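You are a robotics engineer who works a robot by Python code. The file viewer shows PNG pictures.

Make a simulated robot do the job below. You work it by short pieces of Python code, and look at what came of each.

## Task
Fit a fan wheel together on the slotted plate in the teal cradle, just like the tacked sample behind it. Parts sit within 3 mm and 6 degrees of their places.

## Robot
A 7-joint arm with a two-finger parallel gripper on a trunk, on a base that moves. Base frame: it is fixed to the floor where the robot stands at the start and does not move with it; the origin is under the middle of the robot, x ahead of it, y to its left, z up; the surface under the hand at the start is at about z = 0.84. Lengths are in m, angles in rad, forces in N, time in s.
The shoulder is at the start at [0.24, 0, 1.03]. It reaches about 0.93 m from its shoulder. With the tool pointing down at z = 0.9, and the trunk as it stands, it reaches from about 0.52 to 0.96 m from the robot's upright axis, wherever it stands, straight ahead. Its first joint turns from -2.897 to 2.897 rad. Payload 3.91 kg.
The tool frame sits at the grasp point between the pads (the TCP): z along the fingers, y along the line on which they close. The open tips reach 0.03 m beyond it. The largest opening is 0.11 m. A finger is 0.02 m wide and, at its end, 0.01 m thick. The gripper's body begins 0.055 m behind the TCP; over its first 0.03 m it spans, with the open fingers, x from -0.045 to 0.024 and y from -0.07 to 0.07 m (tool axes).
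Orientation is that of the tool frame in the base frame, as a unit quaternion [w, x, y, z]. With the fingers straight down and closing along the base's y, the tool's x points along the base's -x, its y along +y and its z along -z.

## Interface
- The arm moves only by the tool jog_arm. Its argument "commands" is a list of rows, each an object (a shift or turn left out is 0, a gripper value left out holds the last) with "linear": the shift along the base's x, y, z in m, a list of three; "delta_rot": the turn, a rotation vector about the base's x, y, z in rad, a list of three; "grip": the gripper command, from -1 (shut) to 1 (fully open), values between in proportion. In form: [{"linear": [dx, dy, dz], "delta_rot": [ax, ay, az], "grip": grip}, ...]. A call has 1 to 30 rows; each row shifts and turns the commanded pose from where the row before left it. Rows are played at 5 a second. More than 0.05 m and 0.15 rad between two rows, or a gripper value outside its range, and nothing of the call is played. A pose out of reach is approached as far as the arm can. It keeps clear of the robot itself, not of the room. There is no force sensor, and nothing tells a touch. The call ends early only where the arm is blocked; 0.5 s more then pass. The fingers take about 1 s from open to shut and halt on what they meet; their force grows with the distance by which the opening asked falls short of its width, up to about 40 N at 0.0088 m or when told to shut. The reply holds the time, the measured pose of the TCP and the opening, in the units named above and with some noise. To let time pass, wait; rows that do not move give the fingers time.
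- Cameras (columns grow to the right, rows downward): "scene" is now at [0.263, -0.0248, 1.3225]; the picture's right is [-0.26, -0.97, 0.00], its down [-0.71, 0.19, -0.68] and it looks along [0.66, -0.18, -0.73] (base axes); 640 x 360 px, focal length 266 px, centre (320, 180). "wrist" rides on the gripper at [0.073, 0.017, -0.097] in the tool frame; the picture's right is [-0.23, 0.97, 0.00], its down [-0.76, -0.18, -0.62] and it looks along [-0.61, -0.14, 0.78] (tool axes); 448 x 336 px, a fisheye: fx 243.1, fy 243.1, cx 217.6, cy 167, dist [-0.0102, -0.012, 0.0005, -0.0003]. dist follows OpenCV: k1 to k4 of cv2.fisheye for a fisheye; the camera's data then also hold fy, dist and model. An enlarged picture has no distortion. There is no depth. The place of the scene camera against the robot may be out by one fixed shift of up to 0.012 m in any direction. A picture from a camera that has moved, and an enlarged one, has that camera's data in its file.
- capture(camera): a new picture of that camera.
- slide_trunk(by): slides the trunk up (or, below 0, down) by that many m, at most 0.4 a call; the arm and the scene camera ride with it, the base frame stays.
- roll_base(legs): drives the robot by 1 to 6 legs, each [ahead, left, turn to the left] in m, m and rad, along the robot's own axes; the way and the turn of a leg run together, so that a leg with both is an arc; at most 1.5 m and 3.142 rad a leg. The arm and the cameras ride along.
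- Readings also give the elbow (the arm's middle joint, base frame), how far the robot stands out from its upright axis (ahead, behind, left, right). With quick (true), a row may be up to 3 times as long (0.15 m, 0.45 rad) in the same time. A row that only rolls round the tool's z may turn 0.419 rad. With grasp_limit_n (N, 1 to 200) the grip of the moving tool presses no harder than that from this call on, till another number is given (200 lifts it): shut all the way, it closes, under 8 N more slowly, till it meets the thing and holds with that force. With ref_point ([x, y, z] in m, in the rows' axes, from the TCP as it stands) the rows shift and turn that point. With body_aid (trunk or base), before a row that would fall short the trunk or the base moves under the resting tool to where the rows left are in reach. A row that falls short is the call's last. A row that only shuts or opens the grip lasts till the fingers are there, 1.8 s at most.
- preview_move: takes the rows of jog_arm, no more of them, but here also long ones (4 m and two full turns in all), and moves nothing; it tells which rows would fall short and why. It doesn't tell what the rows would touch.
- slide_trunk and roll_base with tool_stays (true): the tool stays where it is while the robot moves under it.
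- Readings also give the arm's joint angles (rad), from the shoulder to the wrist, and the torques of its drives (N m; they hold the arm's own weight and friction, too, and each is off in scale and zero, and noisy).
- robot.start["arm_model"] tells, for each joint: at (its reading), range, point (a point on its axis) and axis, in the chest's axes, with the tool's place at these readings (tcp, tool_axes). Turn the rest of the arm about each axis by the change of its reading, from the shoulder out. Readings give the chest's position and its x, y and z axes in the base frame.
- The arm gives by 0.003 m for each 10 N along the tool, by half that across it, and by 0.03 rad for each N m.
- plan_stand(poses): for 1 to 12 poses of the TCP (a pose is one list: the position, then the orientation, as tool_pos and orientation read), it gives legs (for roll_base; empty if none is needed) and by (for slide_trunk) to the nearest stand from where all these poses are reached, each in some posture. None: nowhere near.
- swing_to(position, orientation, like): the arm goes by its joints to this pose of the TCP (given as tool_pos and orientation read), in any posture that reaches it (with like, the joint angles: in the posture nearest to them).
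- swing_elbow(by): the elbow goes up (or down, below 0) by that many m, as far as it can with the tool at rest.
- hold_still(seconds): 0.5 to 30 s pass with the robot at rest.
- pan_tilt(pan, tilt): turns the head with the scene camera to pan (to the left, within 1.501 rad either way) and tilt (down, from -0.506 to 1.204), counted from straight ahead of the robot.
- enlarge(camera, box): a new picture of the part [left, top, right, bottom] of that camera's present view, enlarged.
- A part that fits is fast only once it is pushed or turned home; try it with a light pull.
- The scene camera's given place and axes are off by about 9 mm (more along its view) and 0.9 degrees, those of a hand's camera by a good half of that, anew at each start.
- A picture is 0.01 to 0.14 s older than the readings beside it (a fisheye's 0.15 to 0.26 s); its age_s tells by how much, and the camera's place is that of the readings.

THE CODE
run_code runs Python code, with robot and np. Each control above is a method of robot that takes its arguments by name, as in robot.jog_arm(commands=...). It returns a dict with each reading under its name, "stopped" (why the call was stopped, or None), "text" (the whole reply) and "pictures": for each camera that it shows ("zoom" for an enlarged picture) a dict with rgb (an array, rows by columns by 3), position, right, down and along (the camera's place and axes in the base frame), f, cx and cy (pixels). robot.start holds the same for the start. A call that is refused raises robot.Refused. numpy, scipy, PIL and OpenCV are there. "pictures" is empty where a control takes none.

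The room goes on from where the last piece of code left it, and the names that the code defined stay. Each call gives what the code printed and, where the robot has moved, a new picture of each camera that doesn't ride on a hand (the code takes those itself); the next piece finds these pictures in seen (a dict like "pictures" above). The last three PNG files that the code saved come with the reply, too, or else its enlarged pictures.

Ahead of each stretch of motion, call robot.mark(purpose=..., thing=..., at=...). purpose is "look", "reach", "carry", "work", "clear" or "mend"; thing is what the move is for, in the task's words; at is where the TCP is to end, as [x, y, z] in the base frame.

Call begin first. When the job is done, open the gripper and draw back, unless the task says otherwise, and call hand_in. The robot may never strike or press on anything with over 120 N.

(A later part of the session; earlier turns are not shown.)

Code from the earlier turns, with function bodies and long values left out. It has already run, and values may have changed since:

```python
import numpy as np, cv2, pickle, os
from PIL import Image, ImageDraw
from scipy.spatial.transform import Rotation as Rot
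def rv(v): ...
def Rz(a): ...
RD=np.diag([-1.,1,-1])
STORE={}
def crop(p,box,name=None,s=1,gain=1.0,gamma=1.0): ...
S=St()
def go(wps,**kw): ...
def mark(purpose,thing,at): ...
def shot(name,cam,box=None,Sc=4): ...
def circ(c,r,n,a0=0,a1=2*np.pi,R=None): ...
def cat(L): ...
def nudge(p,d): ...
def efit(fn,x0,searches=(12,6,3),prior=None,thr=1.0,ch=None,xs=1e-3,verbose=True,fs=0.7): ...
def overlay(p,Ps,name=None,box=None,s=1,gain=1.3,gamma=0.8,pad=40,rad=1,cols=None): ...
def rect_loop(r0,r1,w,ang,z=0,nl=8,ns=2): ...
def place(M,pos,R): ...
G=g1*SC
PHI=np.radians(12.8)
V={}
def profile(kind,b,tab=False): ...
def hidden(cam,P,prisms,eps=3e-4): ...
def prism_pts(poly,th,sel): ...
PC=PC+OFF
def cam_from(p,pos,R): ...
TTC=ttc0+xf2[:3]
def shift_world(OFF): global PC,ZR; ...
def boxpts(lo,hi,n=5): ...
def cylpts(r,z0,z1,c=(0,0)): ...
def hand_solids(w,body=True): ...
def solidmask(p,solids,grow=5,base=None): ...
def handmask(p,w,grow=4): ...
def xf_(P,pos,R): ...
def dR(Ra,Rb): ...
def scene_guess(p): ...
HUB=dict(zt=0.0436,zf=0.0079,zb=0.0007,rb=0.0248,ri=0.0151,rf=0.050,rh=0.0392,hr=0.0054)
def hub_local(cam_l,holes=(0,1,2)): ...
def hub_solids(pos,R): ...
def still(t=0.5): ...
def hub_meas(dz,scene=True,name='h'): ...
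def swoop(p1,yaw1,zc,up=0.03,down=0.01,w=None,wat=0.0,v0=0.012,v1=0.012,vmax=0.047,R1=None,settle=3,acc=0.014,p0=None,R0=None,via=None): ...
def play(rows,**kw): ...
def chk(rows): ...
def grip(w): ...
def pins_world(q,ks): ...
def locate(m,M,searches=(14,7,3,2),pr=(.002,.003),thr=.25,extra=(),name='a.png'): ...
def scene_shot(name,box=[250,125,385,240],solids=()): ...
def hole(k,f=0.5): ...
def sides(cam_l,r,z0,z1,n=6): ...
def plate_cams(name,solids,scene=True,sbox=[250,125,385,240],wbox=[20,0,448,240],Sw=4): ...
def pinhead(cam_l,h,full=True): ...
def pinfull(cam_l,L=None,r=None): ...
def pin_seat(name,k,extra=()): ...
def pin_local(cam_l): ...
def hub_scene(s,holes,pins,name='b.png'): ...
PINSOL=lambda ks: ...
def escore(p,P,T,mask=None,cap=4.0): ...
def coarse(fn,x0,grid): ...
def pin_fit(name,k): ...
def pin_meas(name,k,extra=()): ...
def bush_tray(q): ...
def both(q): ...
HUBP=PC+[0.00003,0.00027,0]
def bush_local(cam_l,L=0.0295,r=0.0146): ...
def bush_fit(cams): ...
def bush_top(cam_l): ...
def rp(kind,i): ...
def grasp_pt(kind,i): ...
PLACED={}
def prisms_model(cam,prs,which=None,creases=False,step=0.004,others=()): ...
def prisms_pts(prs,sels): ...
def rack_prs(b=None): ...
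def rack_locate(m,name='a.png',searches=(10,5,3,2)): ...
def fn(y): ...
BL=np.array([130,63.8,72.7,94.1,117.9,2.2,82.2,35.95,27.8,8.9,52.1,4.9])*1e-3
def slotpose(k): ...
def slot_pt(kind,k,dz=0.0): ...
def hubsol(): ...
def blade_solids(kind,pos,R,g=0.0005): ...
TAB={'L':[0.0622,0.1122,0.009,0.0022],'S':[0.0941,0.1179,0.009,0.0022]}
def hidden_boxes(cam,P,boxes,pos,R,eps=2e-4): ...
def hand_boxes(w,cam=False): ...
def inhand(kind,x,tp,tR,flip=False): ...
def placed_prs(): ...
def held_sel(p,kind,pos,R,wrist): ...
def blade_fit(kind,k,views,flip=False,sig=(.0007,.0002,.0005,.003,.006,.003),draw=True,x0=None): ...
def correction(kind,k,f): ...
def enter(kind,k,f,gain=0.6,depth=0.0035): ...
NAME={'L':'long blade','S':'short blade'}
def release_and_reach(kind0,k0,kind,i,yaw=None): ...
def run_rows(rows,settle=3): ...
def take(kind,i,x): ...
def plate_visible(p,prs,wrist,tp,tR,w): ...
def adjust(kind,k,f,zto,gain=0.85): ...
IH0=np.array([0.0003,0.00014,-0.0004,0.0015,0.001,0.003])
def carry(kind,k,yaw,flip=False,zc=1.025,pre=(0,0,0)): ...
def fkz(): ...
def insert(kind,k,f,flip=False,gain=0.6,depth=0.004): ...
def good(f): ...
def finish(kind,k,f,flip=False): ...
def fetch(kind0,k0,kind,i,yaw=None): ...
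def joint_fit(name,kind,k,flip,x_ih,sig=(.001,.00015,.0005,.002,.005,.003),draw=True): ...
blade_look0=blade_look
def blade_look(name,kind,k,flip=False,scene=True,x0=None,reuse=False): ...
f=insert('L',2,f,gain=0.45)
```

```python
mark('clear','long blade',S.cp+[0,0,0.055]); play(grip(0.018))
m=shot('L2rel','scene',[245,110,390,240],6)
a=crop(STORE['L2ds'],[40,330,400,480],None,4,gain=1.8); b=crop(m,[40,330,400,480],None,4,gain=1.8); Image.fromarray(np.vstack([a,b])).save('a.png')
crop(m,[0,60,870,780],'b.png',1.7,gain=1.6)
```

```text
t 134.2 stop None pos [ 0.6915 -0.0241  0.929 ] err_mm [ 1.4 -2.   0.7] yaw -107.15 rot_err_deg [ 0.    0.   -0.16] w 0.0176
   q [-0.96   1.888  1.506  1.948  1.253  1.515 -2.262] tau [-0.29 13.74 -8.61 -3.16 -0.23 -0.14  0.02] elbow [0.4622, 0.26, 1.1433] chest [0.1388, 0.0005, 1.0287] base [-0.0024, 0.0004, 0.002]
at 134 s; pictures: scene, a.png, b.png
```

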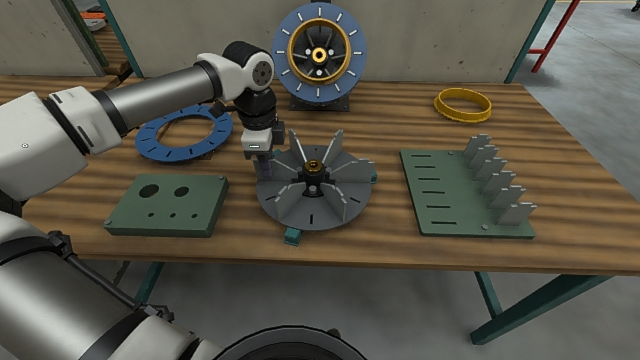

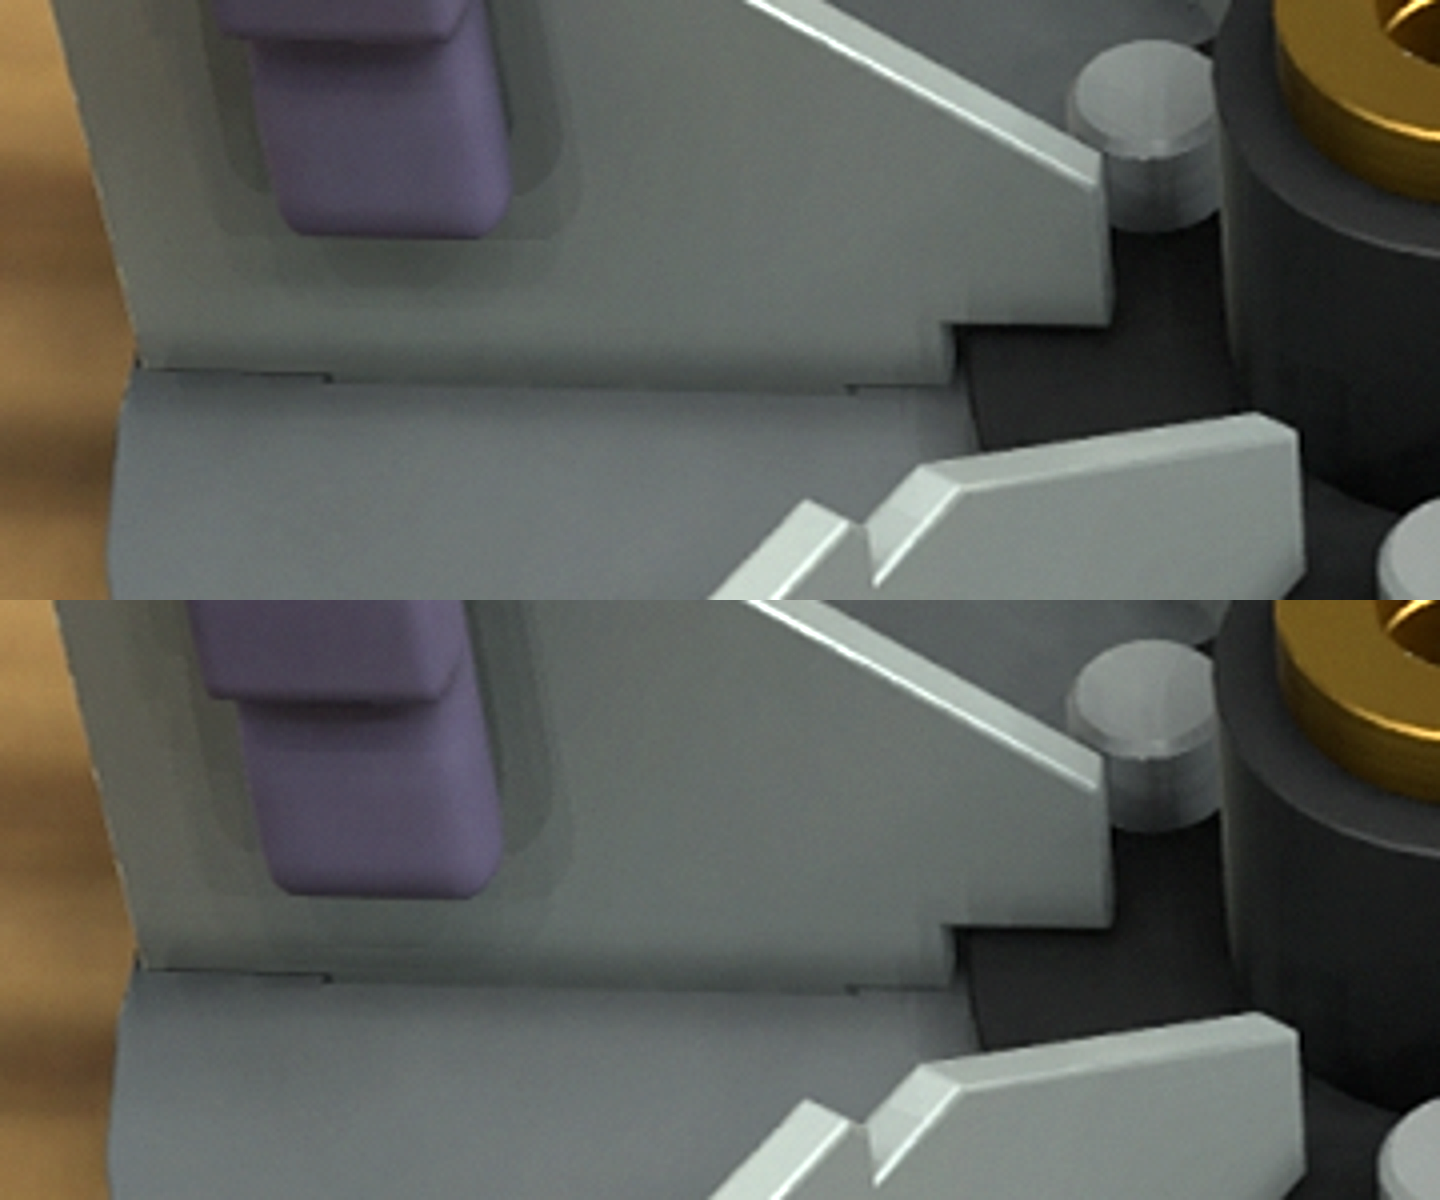

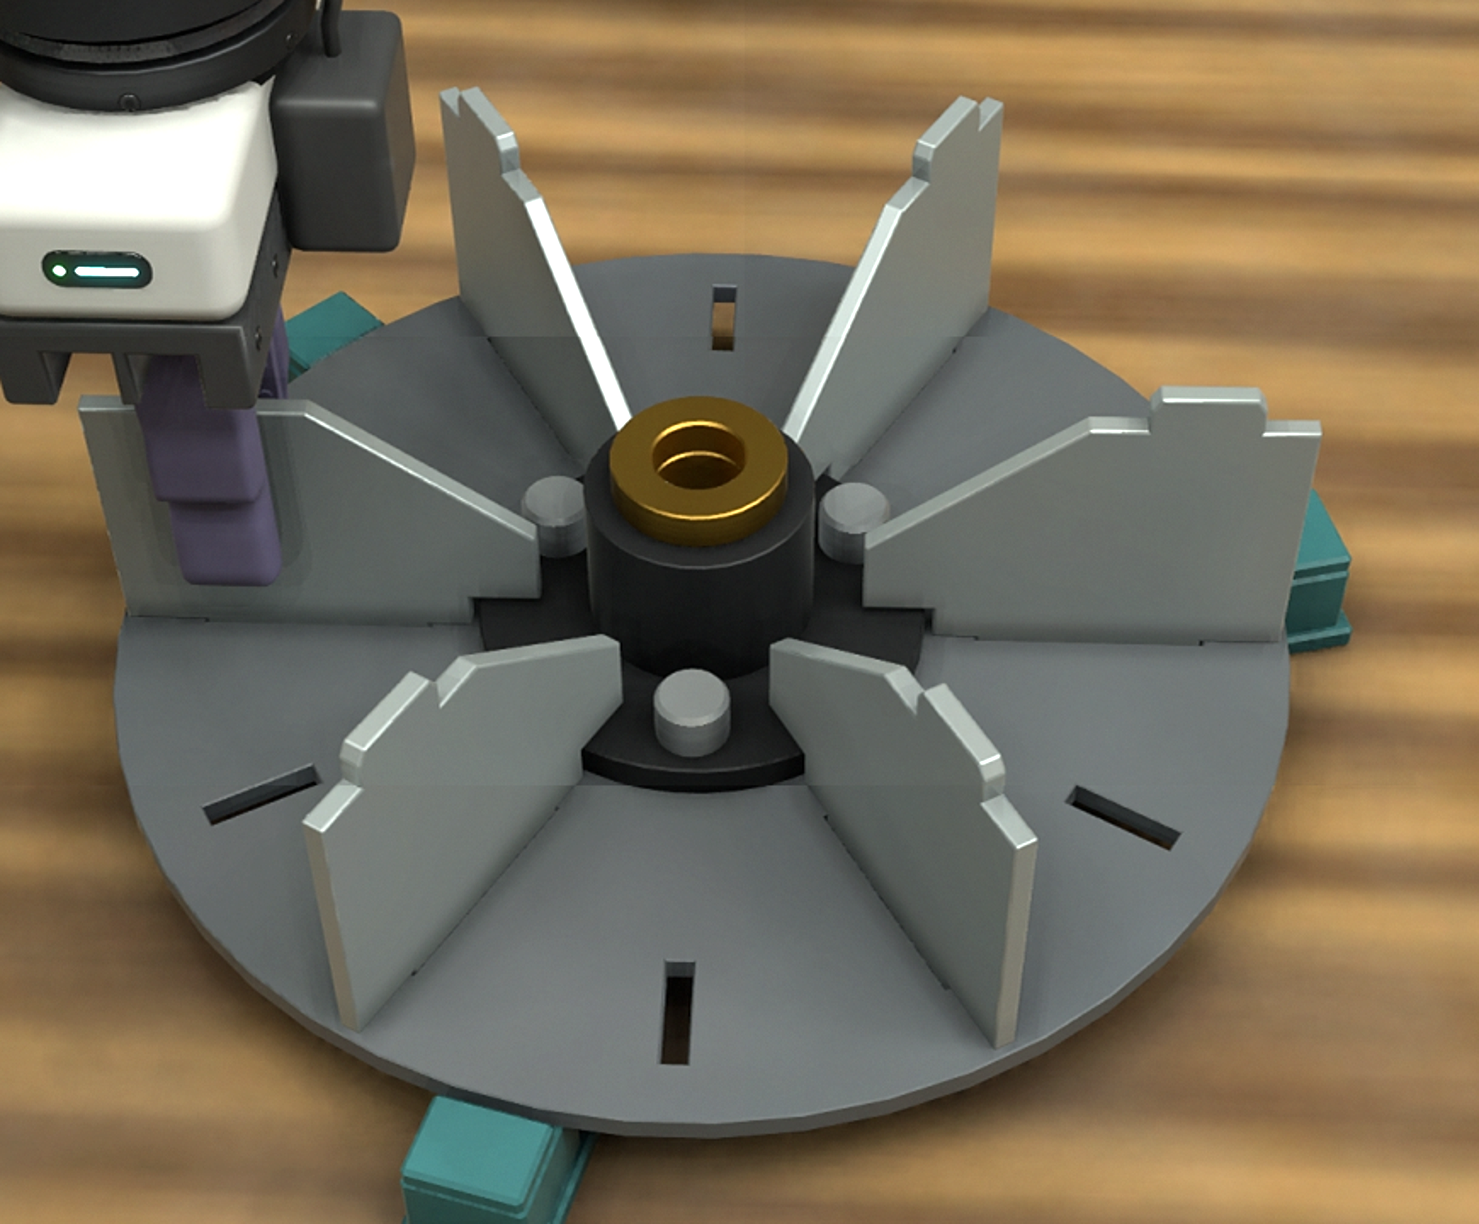

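```python
PLACED[2]=('L',slotpose(2)); DZB=0.0007
def placed_pose(k,d):
    sp,sR=slotpose(k); R=sR@rv([d[2],0,d[3]]); ref=np.array([0.1,0,0])
    return sp+sR@(ref+[d[0],d[1],d[4]])-R@ref,R
PD={}
def fit_placed(views,tools=None,name='a.png',sig=(.0005,.0004,.006,.004,.0003),draw=0):
    ks=sorted(PLACED); d0=np.array([0,0,0,0,DZB]); x0=np.concatenate([PD.get(k,d0) for k in ks]); m0=np.tile(d0,len(ks))
    mk=lambda x:[(profile(PLACED[k][0],BL),BL[11])+placed_pose(k,x[5*j:5*j+5]) for j,k in enumerate(ks)]
    prs=mk(x0); SELS=[]
    for vi,p in enumerate(views):
        sels=prisms_model(np.array(p['position']),prs,step=0.003); out=[]
        for j,s in sels:
            if not len(s): continue
            P=place(prism_pts(prs[j][0],prs[j][1],s),prs[j][2],prs[j][3])[0]
            h=hidden_boxes(np.array(p['position']),P,[([-.026,-.026,0],[.026,.026,.053])],PC,np.eye(3))
            if tools and tools[vi] is not None: h|=hidden_boxes(np.array(p['position']),P,hand_boxes(tools[vi][2],p['cam']!='wrist'),tools[vi][0],tools[vi][1])
            out.append((j,s[~h]))
        SELS.append(out)
    fn=lambda x:[(p,)+prisms_pts(mk(x),s)+(dict(mask=p.get('fm')),) for p,s in zip(views,SELS)]
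    x=efit(fn,x0,(4,3,2),thr=.4,prior=lambda x:(x-m0)/np.tile(sig,len(ks))*.7)
    for j,k in enumerate(ks):
        PD[k]=x[5*j:5*j+5]; PLACED[k]=(PLACED[k][0],placed_pose(k,PD[k])); pos,R=PLACED[k][1]; sp,sR=slotpose(k)
        top=sR.T@(pos+R@[0.106,0,0.0727]-sp)-[0.106,0,0.0727]
        print(k,PLACED[k][0],'r,t',(PD[k][:2]*1e3).round(2),'lean,yaw',np.degrees(PD[k][2:4]).round(2),'z',round(PD[k][4]*1e3,2),'tab top',(top*1e3).round(2))
    overlay(views[draw],fn(x)[draw][1],name,s=None,gain=1.7)
def scene_pose(m,tool=None,extra=()):
    s=scene_guess(m); s['mask']=solidmask(s,hubsol()+list(extra)); tp,tR,w=tool if tool else (np.array([0,0,5.]),RD,0.1)
    Ms=plate_visible(s,placed_prs(),False,tp,tR,w)
    y=efit(lambda y:[(nudge(s,y),)+Ms],np.zeros(6),(8,4,2),prior=lambda y:y/np.r_[[.001]*3,[.003]*3]); return nudge(s,y)
tool=(S.tp.copy(),S.tR.copy(),S.w); s=scene_pose(m,tool); fit_placed([s],[tool],'c.png')
def reach_rack(kind,i,yaw):
    g=grasp_pt(kind,i); mark('reach',NAME[kind],g)
    rows=swoop(g+[0.0005,0.0005,0.052],yaw,0.995,up=0.052,down=0.006,settle=0)
    if not chk(rows+[{'linear':[0,0,-0.026]}]*2): raise RuntimeError('reach')
    run_rows(rows)
    m=shot('r_%s%d'%(kind,i),'wrist',[20,0,448,240],4); q,x=rack_locate(m,'b.png'); V['r_%s%d'%(kind,i)]=q; return x
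x=reach_rack('S',5,252.8)
```

```text
fit n [167] of [170] med px [0.23]
fit n [405] of [407] med px [0.17]
0 L r,t [0.06 0.23] lean,yaw [-0.21 -0.01] z 0.65 tab top [0.06 0.5  0.65]
2 L r,t [0.62 0.03] lean,yaw [-0.21  0.04] z 0.66 tab top [0.62 0.3  0.66]
4 L r,t [-0.07  0.2 ] lean,yaw [-0.06  0.09] z 0.7 tab top [-0.07  0.28  0.7 ]
6 L r,t [-0.14  0.1 ] lean,yaw [-0.1  -0.14] z 0.76 tab top [-0.14  0.21  0.76]
8 L r,t [ 0.13 -0.06] lean,yaw [0.05 0.08] z 0.79 tab top [ 0.13 -0.12  0.79]
10 L r,t [-0.06 -0.02] lean,yaw [0.14 0.27] z 0.64 tab top [-0.06 -0.17  0.64]
17 rows: every row is in reach
t 137.9 stop None pos [ 0.6519 -0.54    0.9666] err_mm [-0.1 -0.3  1.3] yaw -107.15 rot_err_deg [0.   0.   0.05] w 0.0176
   q [ 0.531  1.855  1.723  0.768  1.265  1.672 -2.564] tau [-0.4  23.31 -6.16 -2.44 -0.17 -0.17 -0.08] elbow [0.5214, -0.2049, 1.1273] chest [0.1388, 0.0005, 1.0289] base [-0.0024, 0.0004, 0.002]
fit n [234] of [265] med px [0.47]
tool err mm [ 0.4457 -0.3874  0.4137] deg [ 0.0597 -0.1225  0.2126]
at 138 s; pictures: scene, c.png, b.png
```

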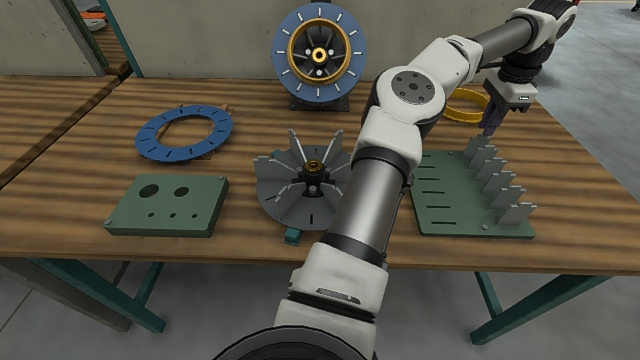

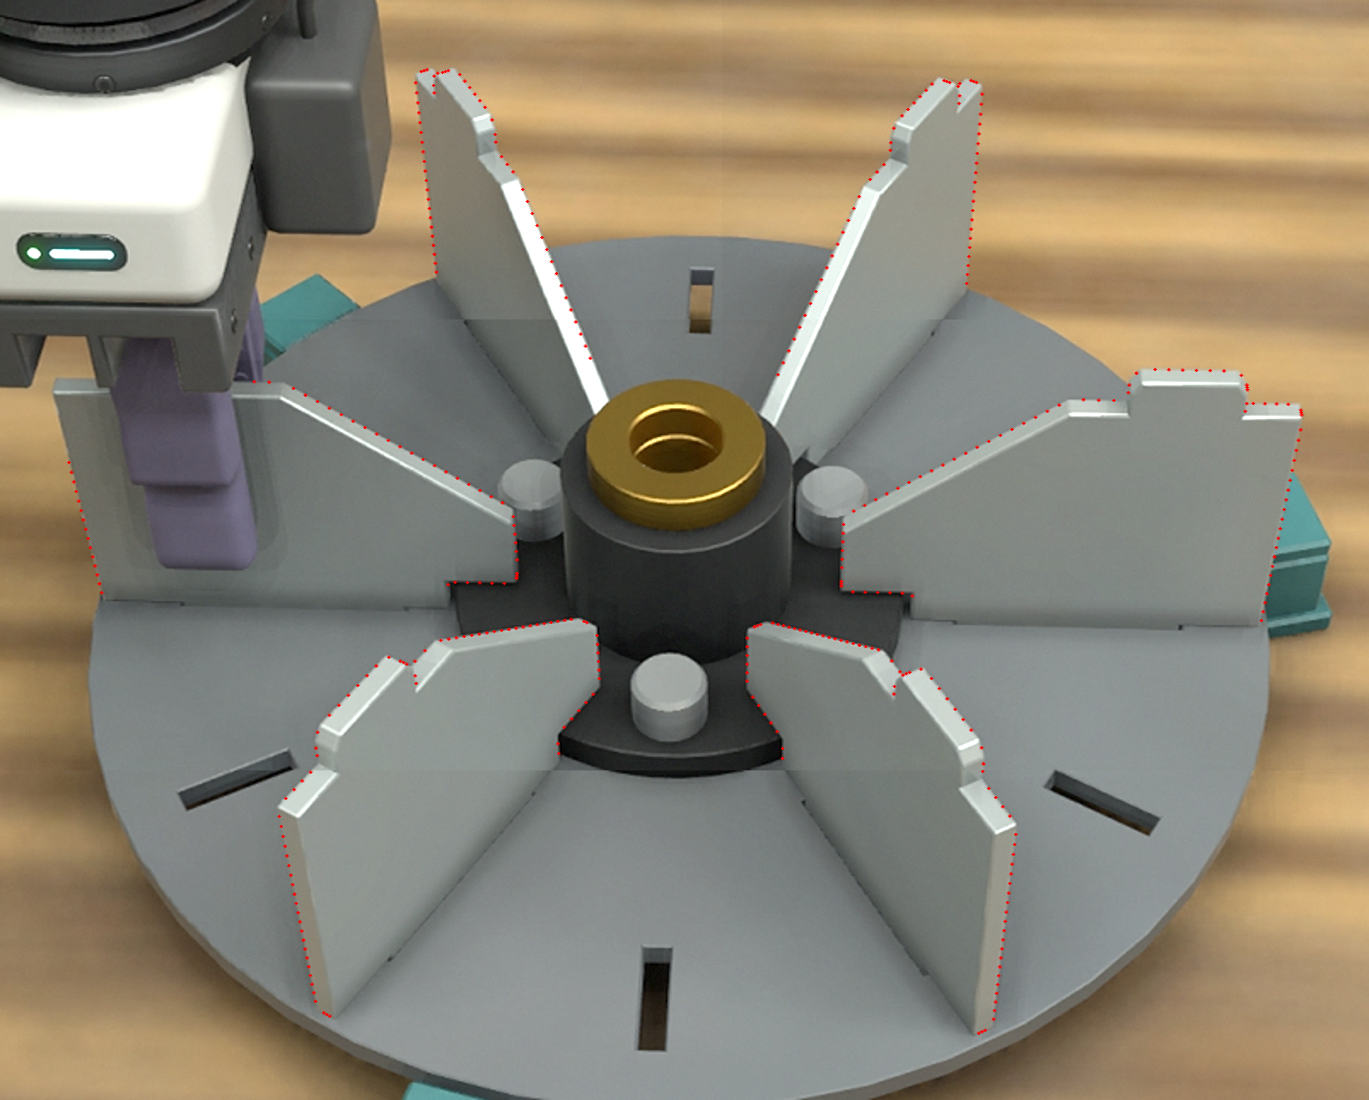

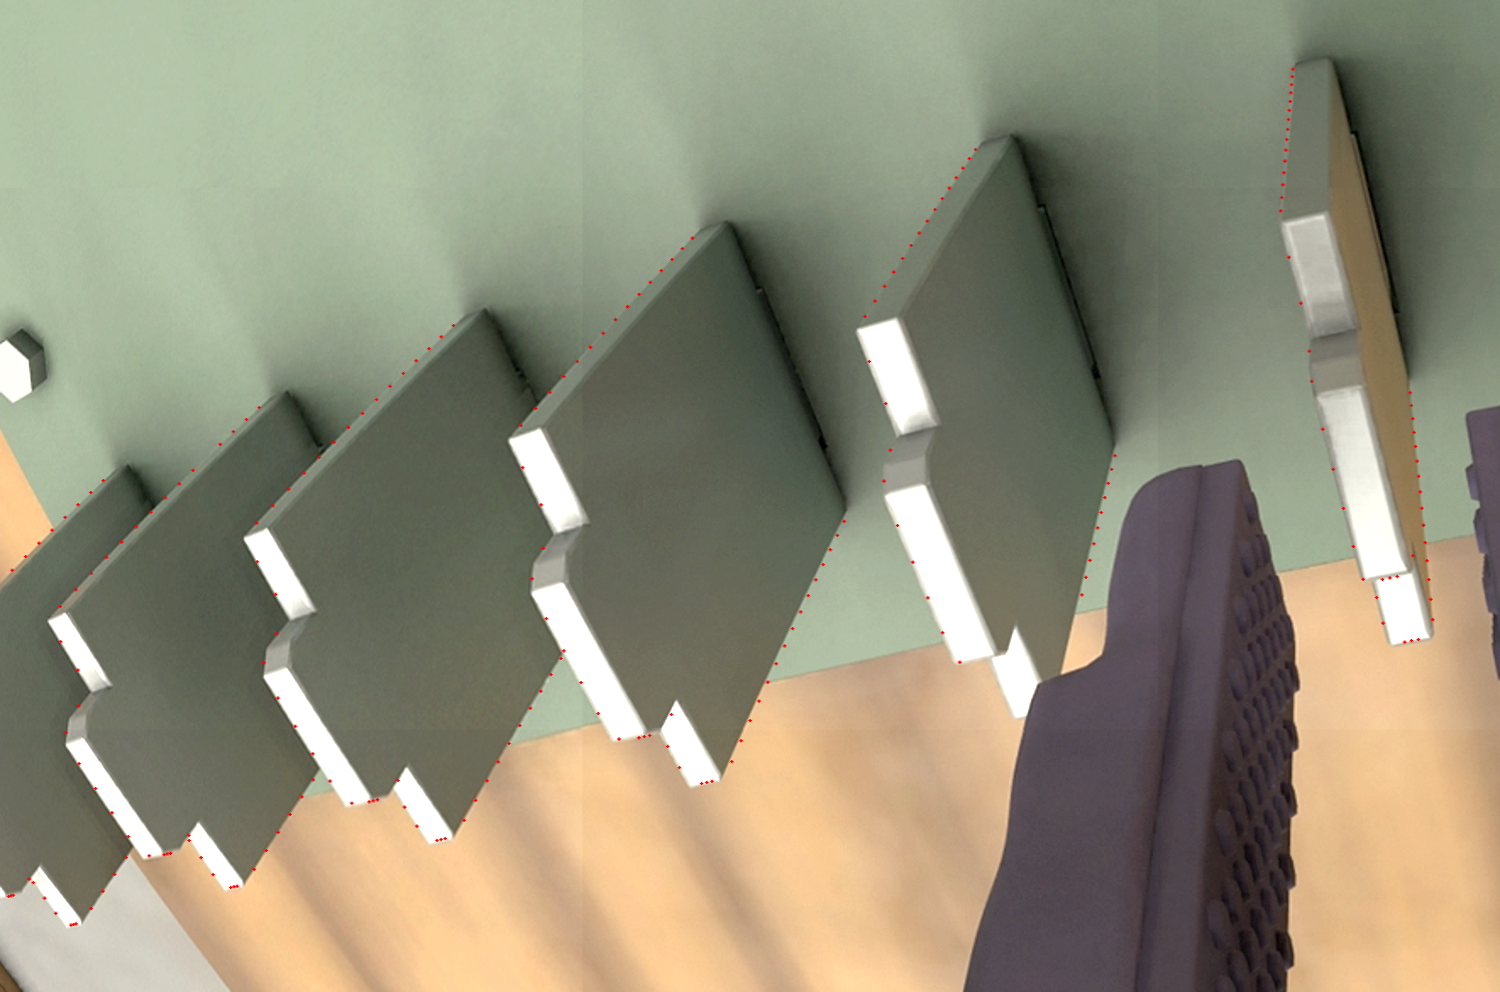

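```python
plate_visible0=plate_visible
def plate_visible(p,prs,wrist,tp,tR,w):
    M=plate_visible0(p,prs,wrist,tp,tR,w)
    if not wrist: return M
    cam=np.array(p['position']); ks=list(PLACED); pp=placed_prs(); held=prs[:len(prs)-len(pp)]
    sels=prisms_model(cam,pp,[j for j,k in enumerate(ks) if k in PD],step=0.005,others=[(a,b+.001,c,d) for a,b,c,d in held])
    if not sum(len(s) for j,s in sels): return M
    B=prisms_pts(pp,sels); h=hidden_boxes(cam,B[0],hand_boxes(w),tp,tR)|hidden_boxes(cam,B[0],[([-.026,-.026,0],[.026,.026,.053])],PC,np.eye(3))
    return tuple(np.concatenate([M[i],B[i][~h]]) for i in range(3))
x=x.copy(); x[:3]=0.5*x[:3]+0.5*np.array([0,-0.0003,0.0003])
take('S',5,x); assert 0.003<S.w<0.0065
f=carry('S',7,222.8,flip=True,pre=(-0.3,0.3,-0.3))
```

```text
t 139.6 stop None pos [ 0.6519 -0.5411  0.912 ] err_mm [ 0.6 -1.2 -0.9] yaw -107.15 rot_err_deg [-0.07  0.09  0.05] w 0.0047
   q [ 0.503  1.791  1.747  0.843  1.288  1.592 -2.599] tau [-0.1  22.64 -6.28 -3.18  0.11 -0.15  0.01] elbow [0.53, -0.2018, 1.103] chest [0.1387, 0.0005, 1.0289] base [-0.0024, 0.0004, 0.002]
15 rows: every row is in reach
t 143.3 stop None pos [ 0.5821 -0.1914  0.9431] err_mm [-1.9 -0.4 -0.1] yaw -137.08 rot_err_deg [0.32 0.13 0.07] w 0.0047
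   q [-0.599  1.819  1.372  2.131  1.257  1.607 -2.313] tau [-0.02 13.3  -8.71 -3.19 -0.2  -0.07 -0.02] elbow [0.5448, 0.1663, 1.1239] chest [0.1415, -0.0004, 1.0306] base [-0.0024, 0.0004, 0.002]
fit n [154] of [478] med px [0.43]
tool err [-0.16  0.46 -1.2 ] [ 0.26 -0.17  0.07] sd [0.04 0.05 0.06]
fit n [154] of [158] med px [0.25]
fit n [74, 52] of [86, 52] med px [0.16, 0.17]
in hand [ 0.9178  0.2205 -1.1821] [ 0.1563 -0.0587  0.1609] | tab ends (r,t,z) mm [[-1.42, -0.08, 5.84], [-1.42, -0.09, 5.74]] rot [-0.24  0.25 -0.04]
fit n [74, 153, 28, 20, 51] of [86, 477, 28, 49, 51] med px [0.15, 0.44, 0.08, 1.02, 0.18]
JOINT tool [-0.15  0.46 -1.2 ] in hand [ 0.92  0.22 -1.18] [ 0.15 -0.05  0.16] | ends [[-1.42, -0.08, 5.84], [-1.42, -0.1, 5.73]] rot [-0.24  0.25 -0.04]
at 143 s; pictures: scene, a.png, b.png
```

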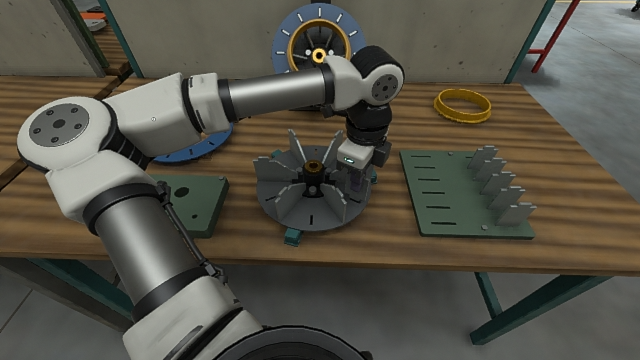

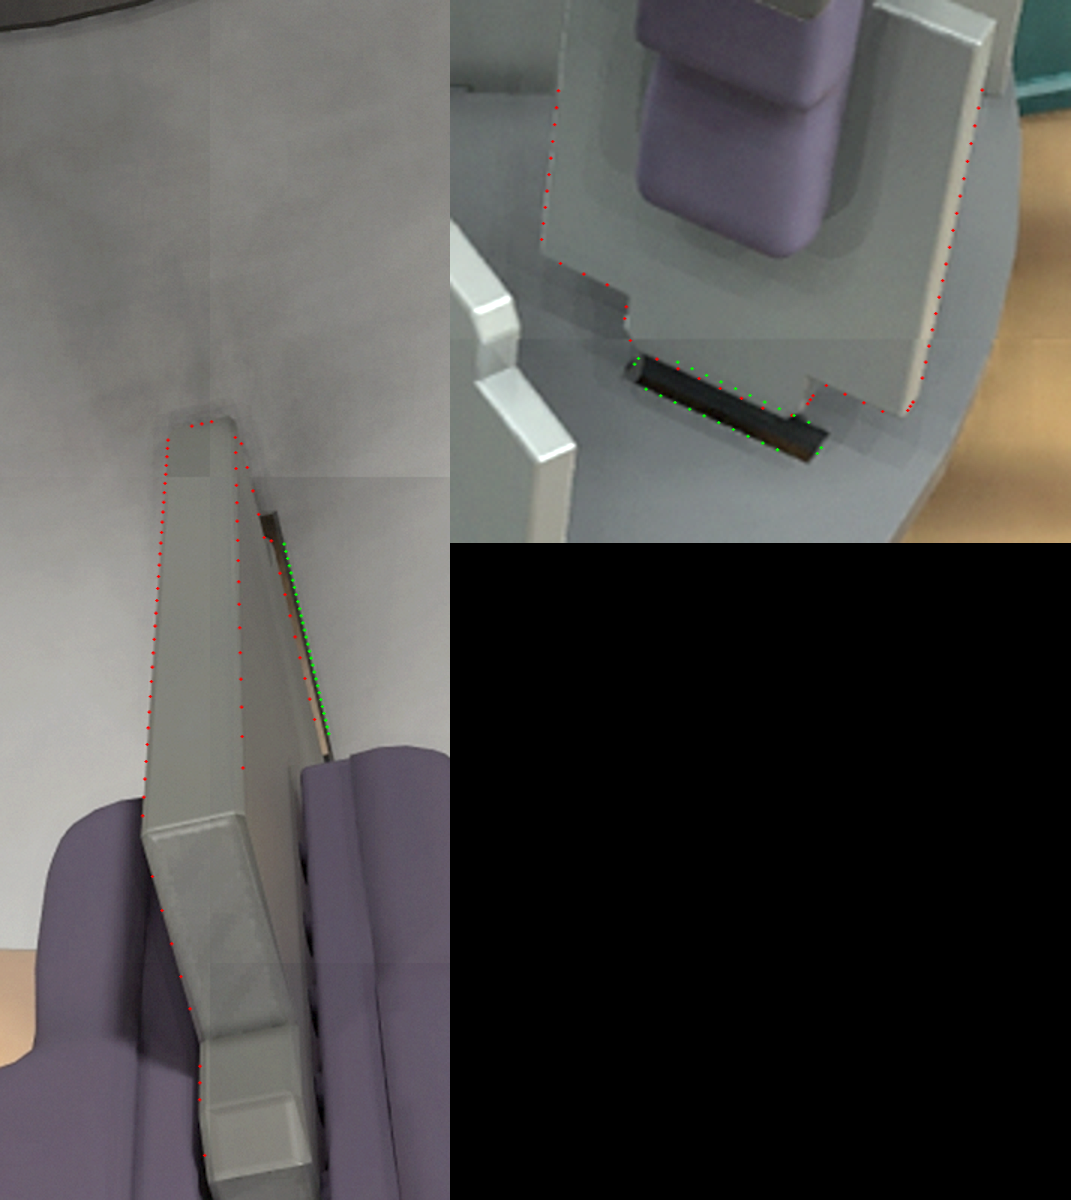

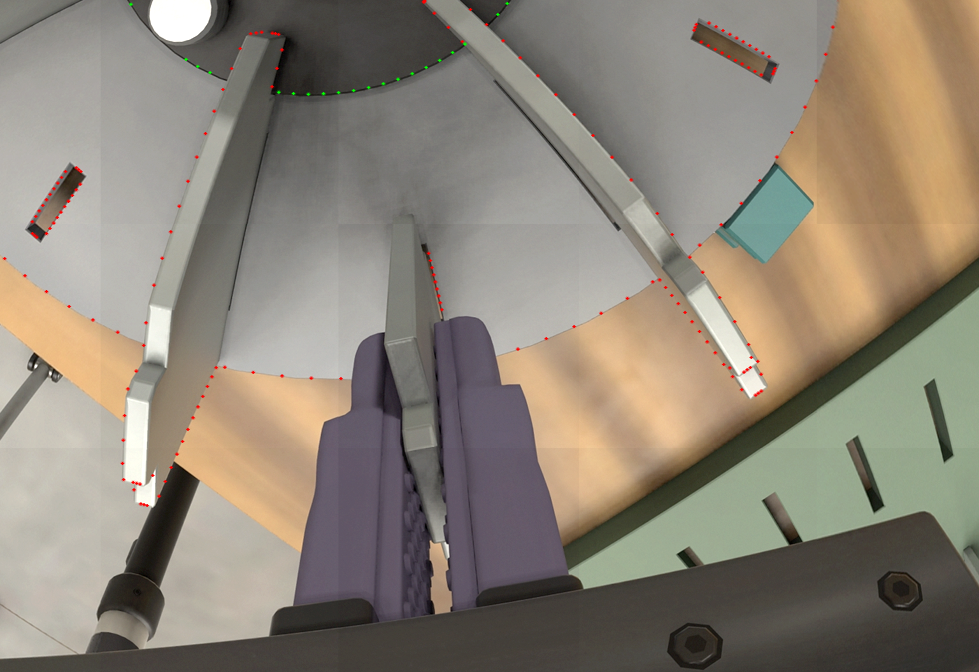

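```python
def insert(kind,k,f,flip=False,gain=0.6,depth=0.004):
    d,a,z=correction(kind,k,f); z=f['ends'][:,2].mean(); z0=fkz(); c0=S.cp[2]
    p1=S.cp+d*gain+[0,0,-max(min(z-0.002,0.003),0.0003)]; p2=np.r_[p1[:2],c0-z-depth]; p3=np.r_[p1[:2],c0-z-0.009]
    mark('work',NAME[kind],p3)
    go([dict(p=p1,R=Rz(a*gain)@S.cR,n=1),dict(p=p2,n=3 if z>0.004 else 2)])
    lag=(fkz()-z0)-(S.cp[2]-c0); print('lag mm',lag*1e3)
    if lag>0.002:
        still(0.5); print('NOT ENTERED?'); return blade_look('%s%dx'%(kind,k),kind,k,flip,x0=f['x'])
    go([dict(p=p3,n=2),dict(n=3)])
    return blade_look('%s%dd'%(kind,k),kind,k,flip,x0=f['x'])
f=insert('S',7,f,True,gain=0.7)
```

```text
t 144.4 stop None pos [ 0.5829 -0.1905  0.933 ] err_mm [-0.4  1.3 -0.4] yaw -137.04 rot_err_deg [0.43 0.17 0.08] w 0.0047
   q [-0.593  1.81   1.395  2.136  1.274  1.595 -2.316] tau [ 0.13 13.29 -8.49 -3.61  0.18 -0.42 -0.03] elbow [0.547, 0.1648, 1.1218] chest [0.1414, -0.0003, 1.0306] base [-0.0024, 0.0004, 0.002]
lag mm -0.19191201970070182
t 145.5 stop None pos [ 0.5836 -0.1918  0.9283] err_mm [ 0.3 -0.  -0.1] yaw -137.04 rot_err_deg [0.43 0.17 0.08] w 0.0047
   q [-0.59   1.798  1.393  2.136  1.281  1.604 -2.32 ] tau [ 0.83 13.06 -8.69 -3.23  0.3  -0.76 -0.03] elbow [0.5504, 0.1661, 1.1124] chest [0.1399, 0.0003, 1.0274] base [-0.0024, 0.0004, 0.002]
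fit n [142] of [459] med px [0.5]
tool err [0.15 0.13 0.03] [0.42 0.   0.03] sd [0.04 0.03 0.05]
fit n [135] of [139] med px [0.26]
fit n [69, 38] of [77, 38] med px [0.2, 0.34]
in hand [ 0.8701  0.1964 -1.123 ] [ 0.2199 -0.1728  0.1852] | tab ends (r,t,z) mm [[-0.22, 0.07, -7.81], [-0.22, 0.04, -7.85]] rot [-0.53  0.11 -0.07]
fit n [69, 134, 20, 18, 37] of [77, 458, 20, 39, 37] med px [0.2, 0.37, 0.11, 1.79, 0.3]
JOINT tool [ 0.11  0.15 -0.01] in hand [ 0.81  0.17 -0.94] [ 0.21 -0.11  0.21] | ends [[-0.23, 0.02, -8.01], [-0.23, -0.03, -8.09]] rot [-0.52  0.19 -0.11]
at 146 s; pictures: scene, a.png, b.png
```

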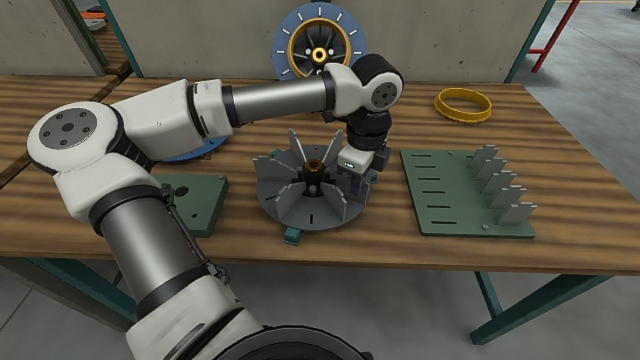

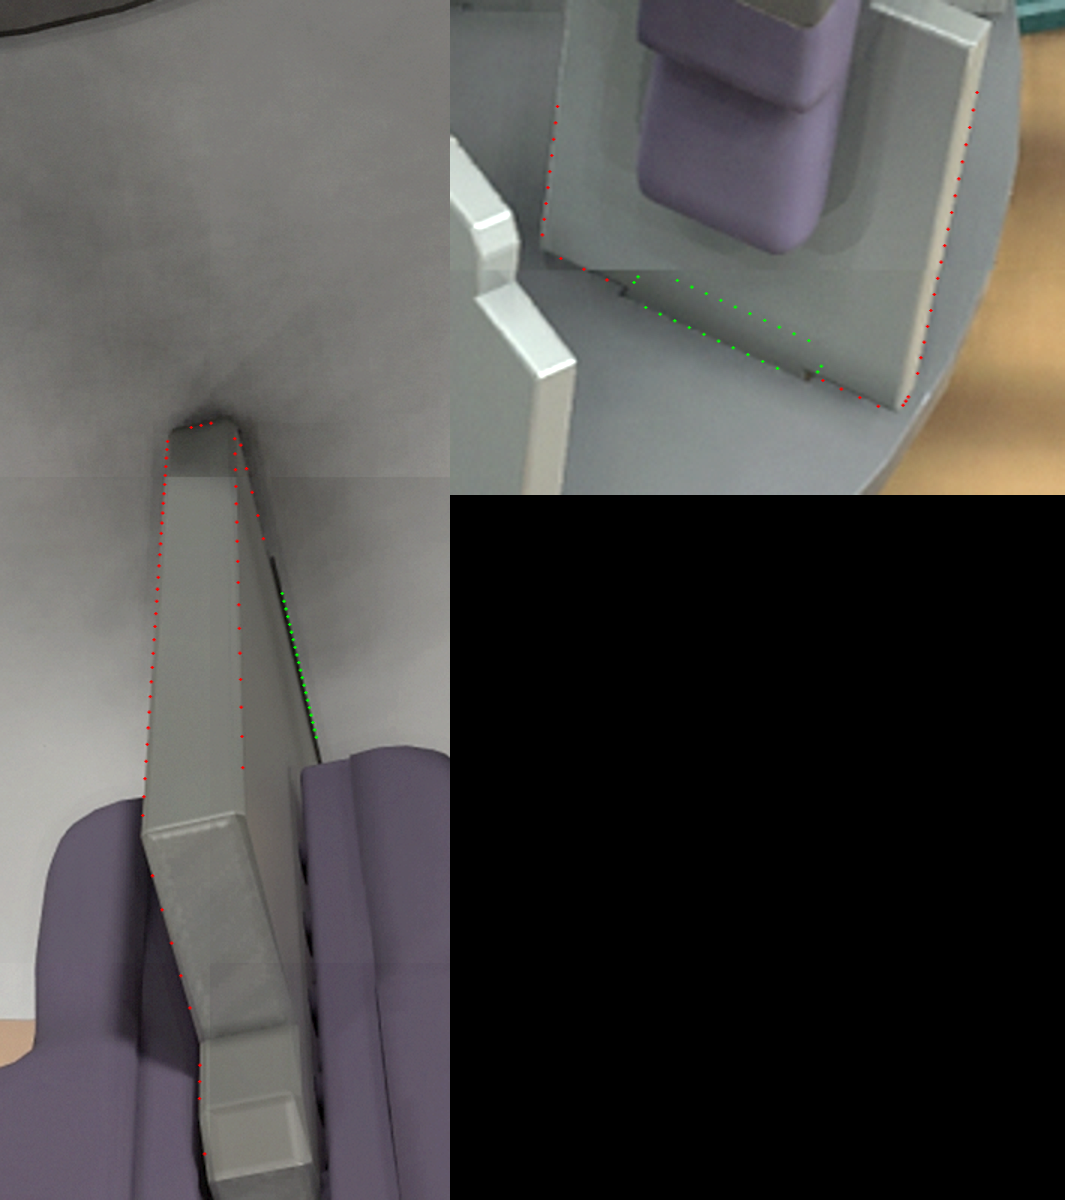

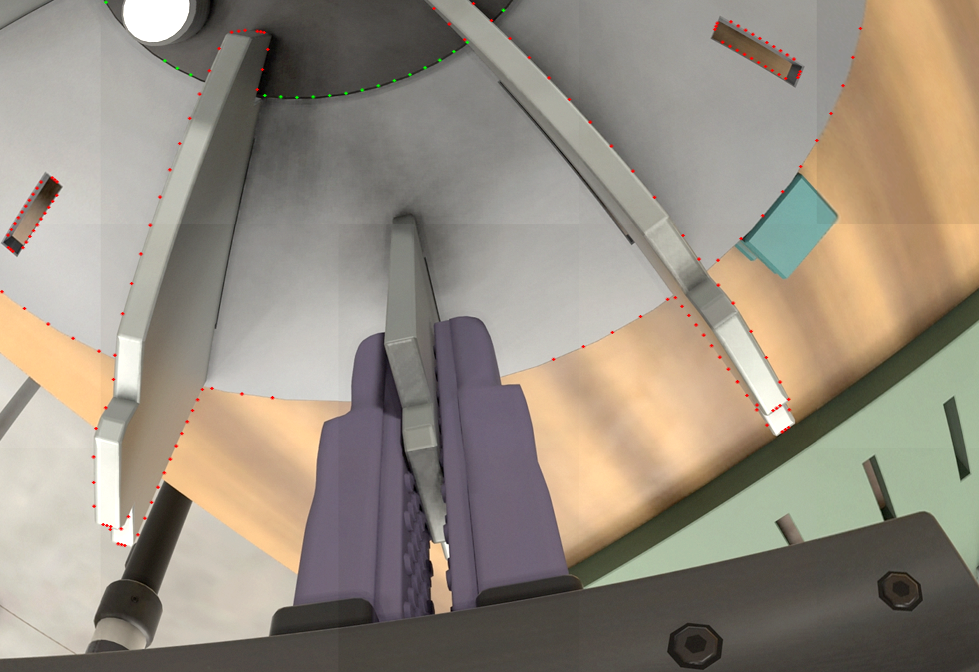

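```python
fetch('S',7,'S',4,252.8)
f=carry('S',3,102.8,flip=True,pre=(0.3,0.0,-0.3))
```

```text
t 146.4 stop None pos [ 0.5829 -0.1912  0.9275] err_mm [-0.4  0.6 -0.9] yaw -137.08 rot_err_deg [-0.21 -0.08  0.04] w 0.0187
   q [-0.595  1.794  1.393  2.142  1.288  1.595 -2.32 ] tau [-0.35 12.74 -8.31 -2.3  -0.08 -0.17 -0.06] elbow [0.5503, 0.165, 1.1143] chest [0.14, 0.0001, 1.0273] base [-0.0024, 0.0004, 0.002]
11 rows: every row is in reach
t 149.2 stop None pos [ 0.6116 -0.5287  0.9657] err_mm [-0.3 -1.2  0.4] yaw -107.25 rot_err_deg [-0.25 -0.04 -0.05] w 0.0187
   q [ 0.429  1.873  1.67   1.035  1.26   1.639 -2.73 ] tau [-0.62 21.5  -7.27 -2.53 -0.12 -0.15 -0.05] elbow [0.5382, -0.174, 1.132] chest [0.141, -0.0001, 1.0293] base [-0.0024, 0.0004, 0.002]
fit n [213] of [227] med px [0.46]
tool err mm [ 0.4483 -1.1768 -0.8126] deg [-0.1522 -0.0737  0.1058]
t 150.9 stop None pos [ 0.6124 -0.5278  0.9143] err_mm [ 1.  -0.7  0.7] yaw -107.25 rot_err_deg [-0.23  0.12 -0.05] w 0.0047
   q [ 0.407  1.813  1.705  1.1    1.293  1.56  -2.758] tau [-0.24 21.08 -7.57 -3.07  0.   -0.13  0.03] elbow [0.5483, -0.1734, 1.1122] chest [0.141, -0.0001, 1.0293] base [-0.0024, 0.0004, 0.002]
25 rows: every row is in reach
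t 156.6 stop None pos [ 0.6388 -0.017   0.9416] err_mm [ 1.1 -1.7 -1.6] yaw 102.91 rot_err_deg [-0.23 -0.11  0.06] w 0.0047
   q [-1.049  1.777  1.353  2.112  1.283  1.644  0.25 ] tau [-0.05 13.99 -8.97 -2.97 -0.28 -0.03  0.02] elbow [0.4446, 0.2851, 1.1109] chest [0.1411, -0.0001, 1.0288] base [-0.0024, 0.0004, 0.002]
fit n [164] of [443] med px [0.45]
tool err [ 2.12 -1.03 -1.29] [-0.19 -0.04  0.21] sd [0.04 0.05 0.05]
fit n [125] of [131] med px [0.2]
fit n [73, 56] of [86, 57] med px [0.23, 0.31]
in hand [-0.0836  0.1549 -0.7877] [0.1229 0.0682 0.1072] | tab ends (r,t,z) mm [[-1.63, -1.57, 5.35], [-1.63, -1.51, 5.24]] rot [-0.12  0.26  0.15]
fit n [75, 165, 11, 21, 56] of [86, 443, 28, 48, 57] med px [0.24, 0.45, 0.41, 0.52, 0.33]
JOINT tool [ 2.13 -1.01 -1.26] in hand [-0.1   0.15 -0.73] [0.12 0.1  0.12] | ends [[-1.66, -1.6, 5.33], [-1.66, -1.54, 5.2]] rot [-0.13  0.31  0.14]
at 157 s; pictures: scene, a.png, b.png
```

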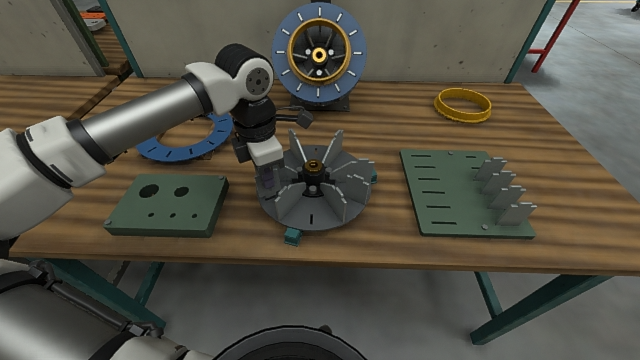

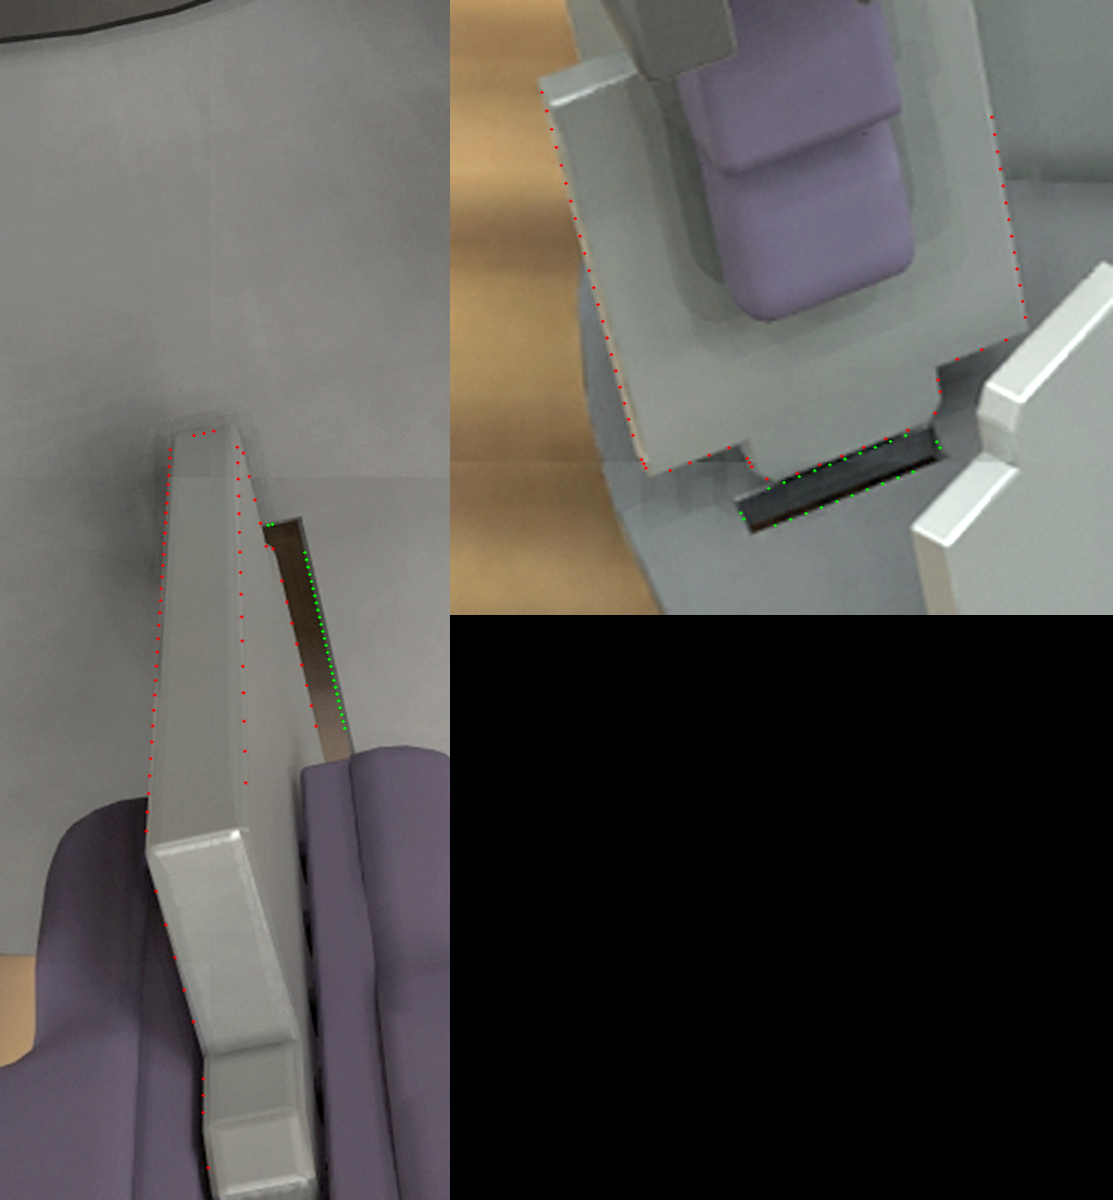

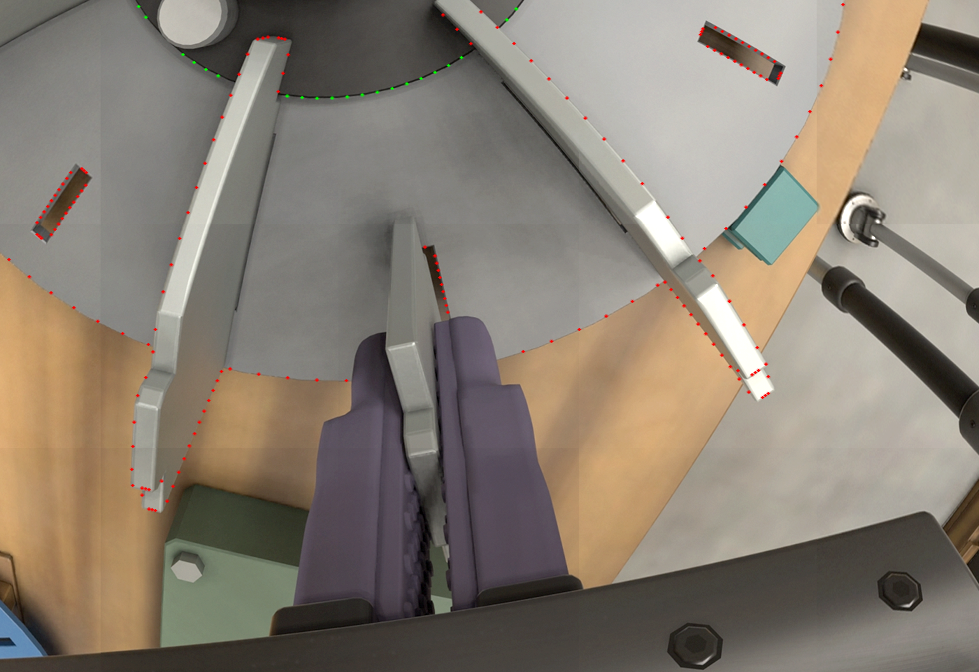

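```python
adjust('S',3,f,0.0022,gain=0.62); f=blade_look('S3b','S',3,True,x0=f['x'])
def good(f): return np.abs(f['ends'][:,1]).max()<0.0005 and abs(f['ends'][0,0])<0.0012
if good(f): f=insert('S',3,f,True,gain=0.5)
```

```text
t 157.5 stop None pos [ 0.6371 -0.0173  0.9393] err_mm [ 0.6 -2.7 -0.9] yaw 102.91 rot_err_deg [-0.23 -0.11  0.15] w 0.0047
   q [-1.052  1.773  1.356  2.117  1.286  1.641  0.248] tau [ 0.   13.63 -8.55 -2.88 -0.2  -0.13 -0.02] elbow [0.4464, 0.286, 1.1099] chest [0.1411, -0.0001, 1.0288] base [-0.0024, 0.0004, 0.002]
fit n [116] of [441] med px [0.45]
tool err [ 1.85 -1.19 -0.74] [-0.17 -0.3   0.16] sd [0.11 0.09 0.09]
fit n [124] of [128] med px [0.2]
fit n [72, 54] of [86, 54] med px [0.21, 0.37]
in hand [ 0.2175  0.223  -1.2495] [0.1523 0.0943 0.1904] | tab ends (r,t,z) mm [[-1.08, -0.52, 3.38], [-1.08, -0.55, 3.25]] rot [-0.4   0.33 -0.06]
fit n [72, 156, 6, 21, 56] of [86, 440, 26, 46, 57] med px [0.26, 0.45, 0.47, 0.51, 0.37]
JOINT tool [ 2.39 -1.52 -0.28] in hand [-0.12  0.14 -0.59] [0.11 0.11 0.12] | ends [[-1.15, -0.75, 3.17], [-1.15, -0.69, 3.05]] rot [-0.11  0.3   0.15]
at 158 s; pictures: scene, a.png, b.png
```

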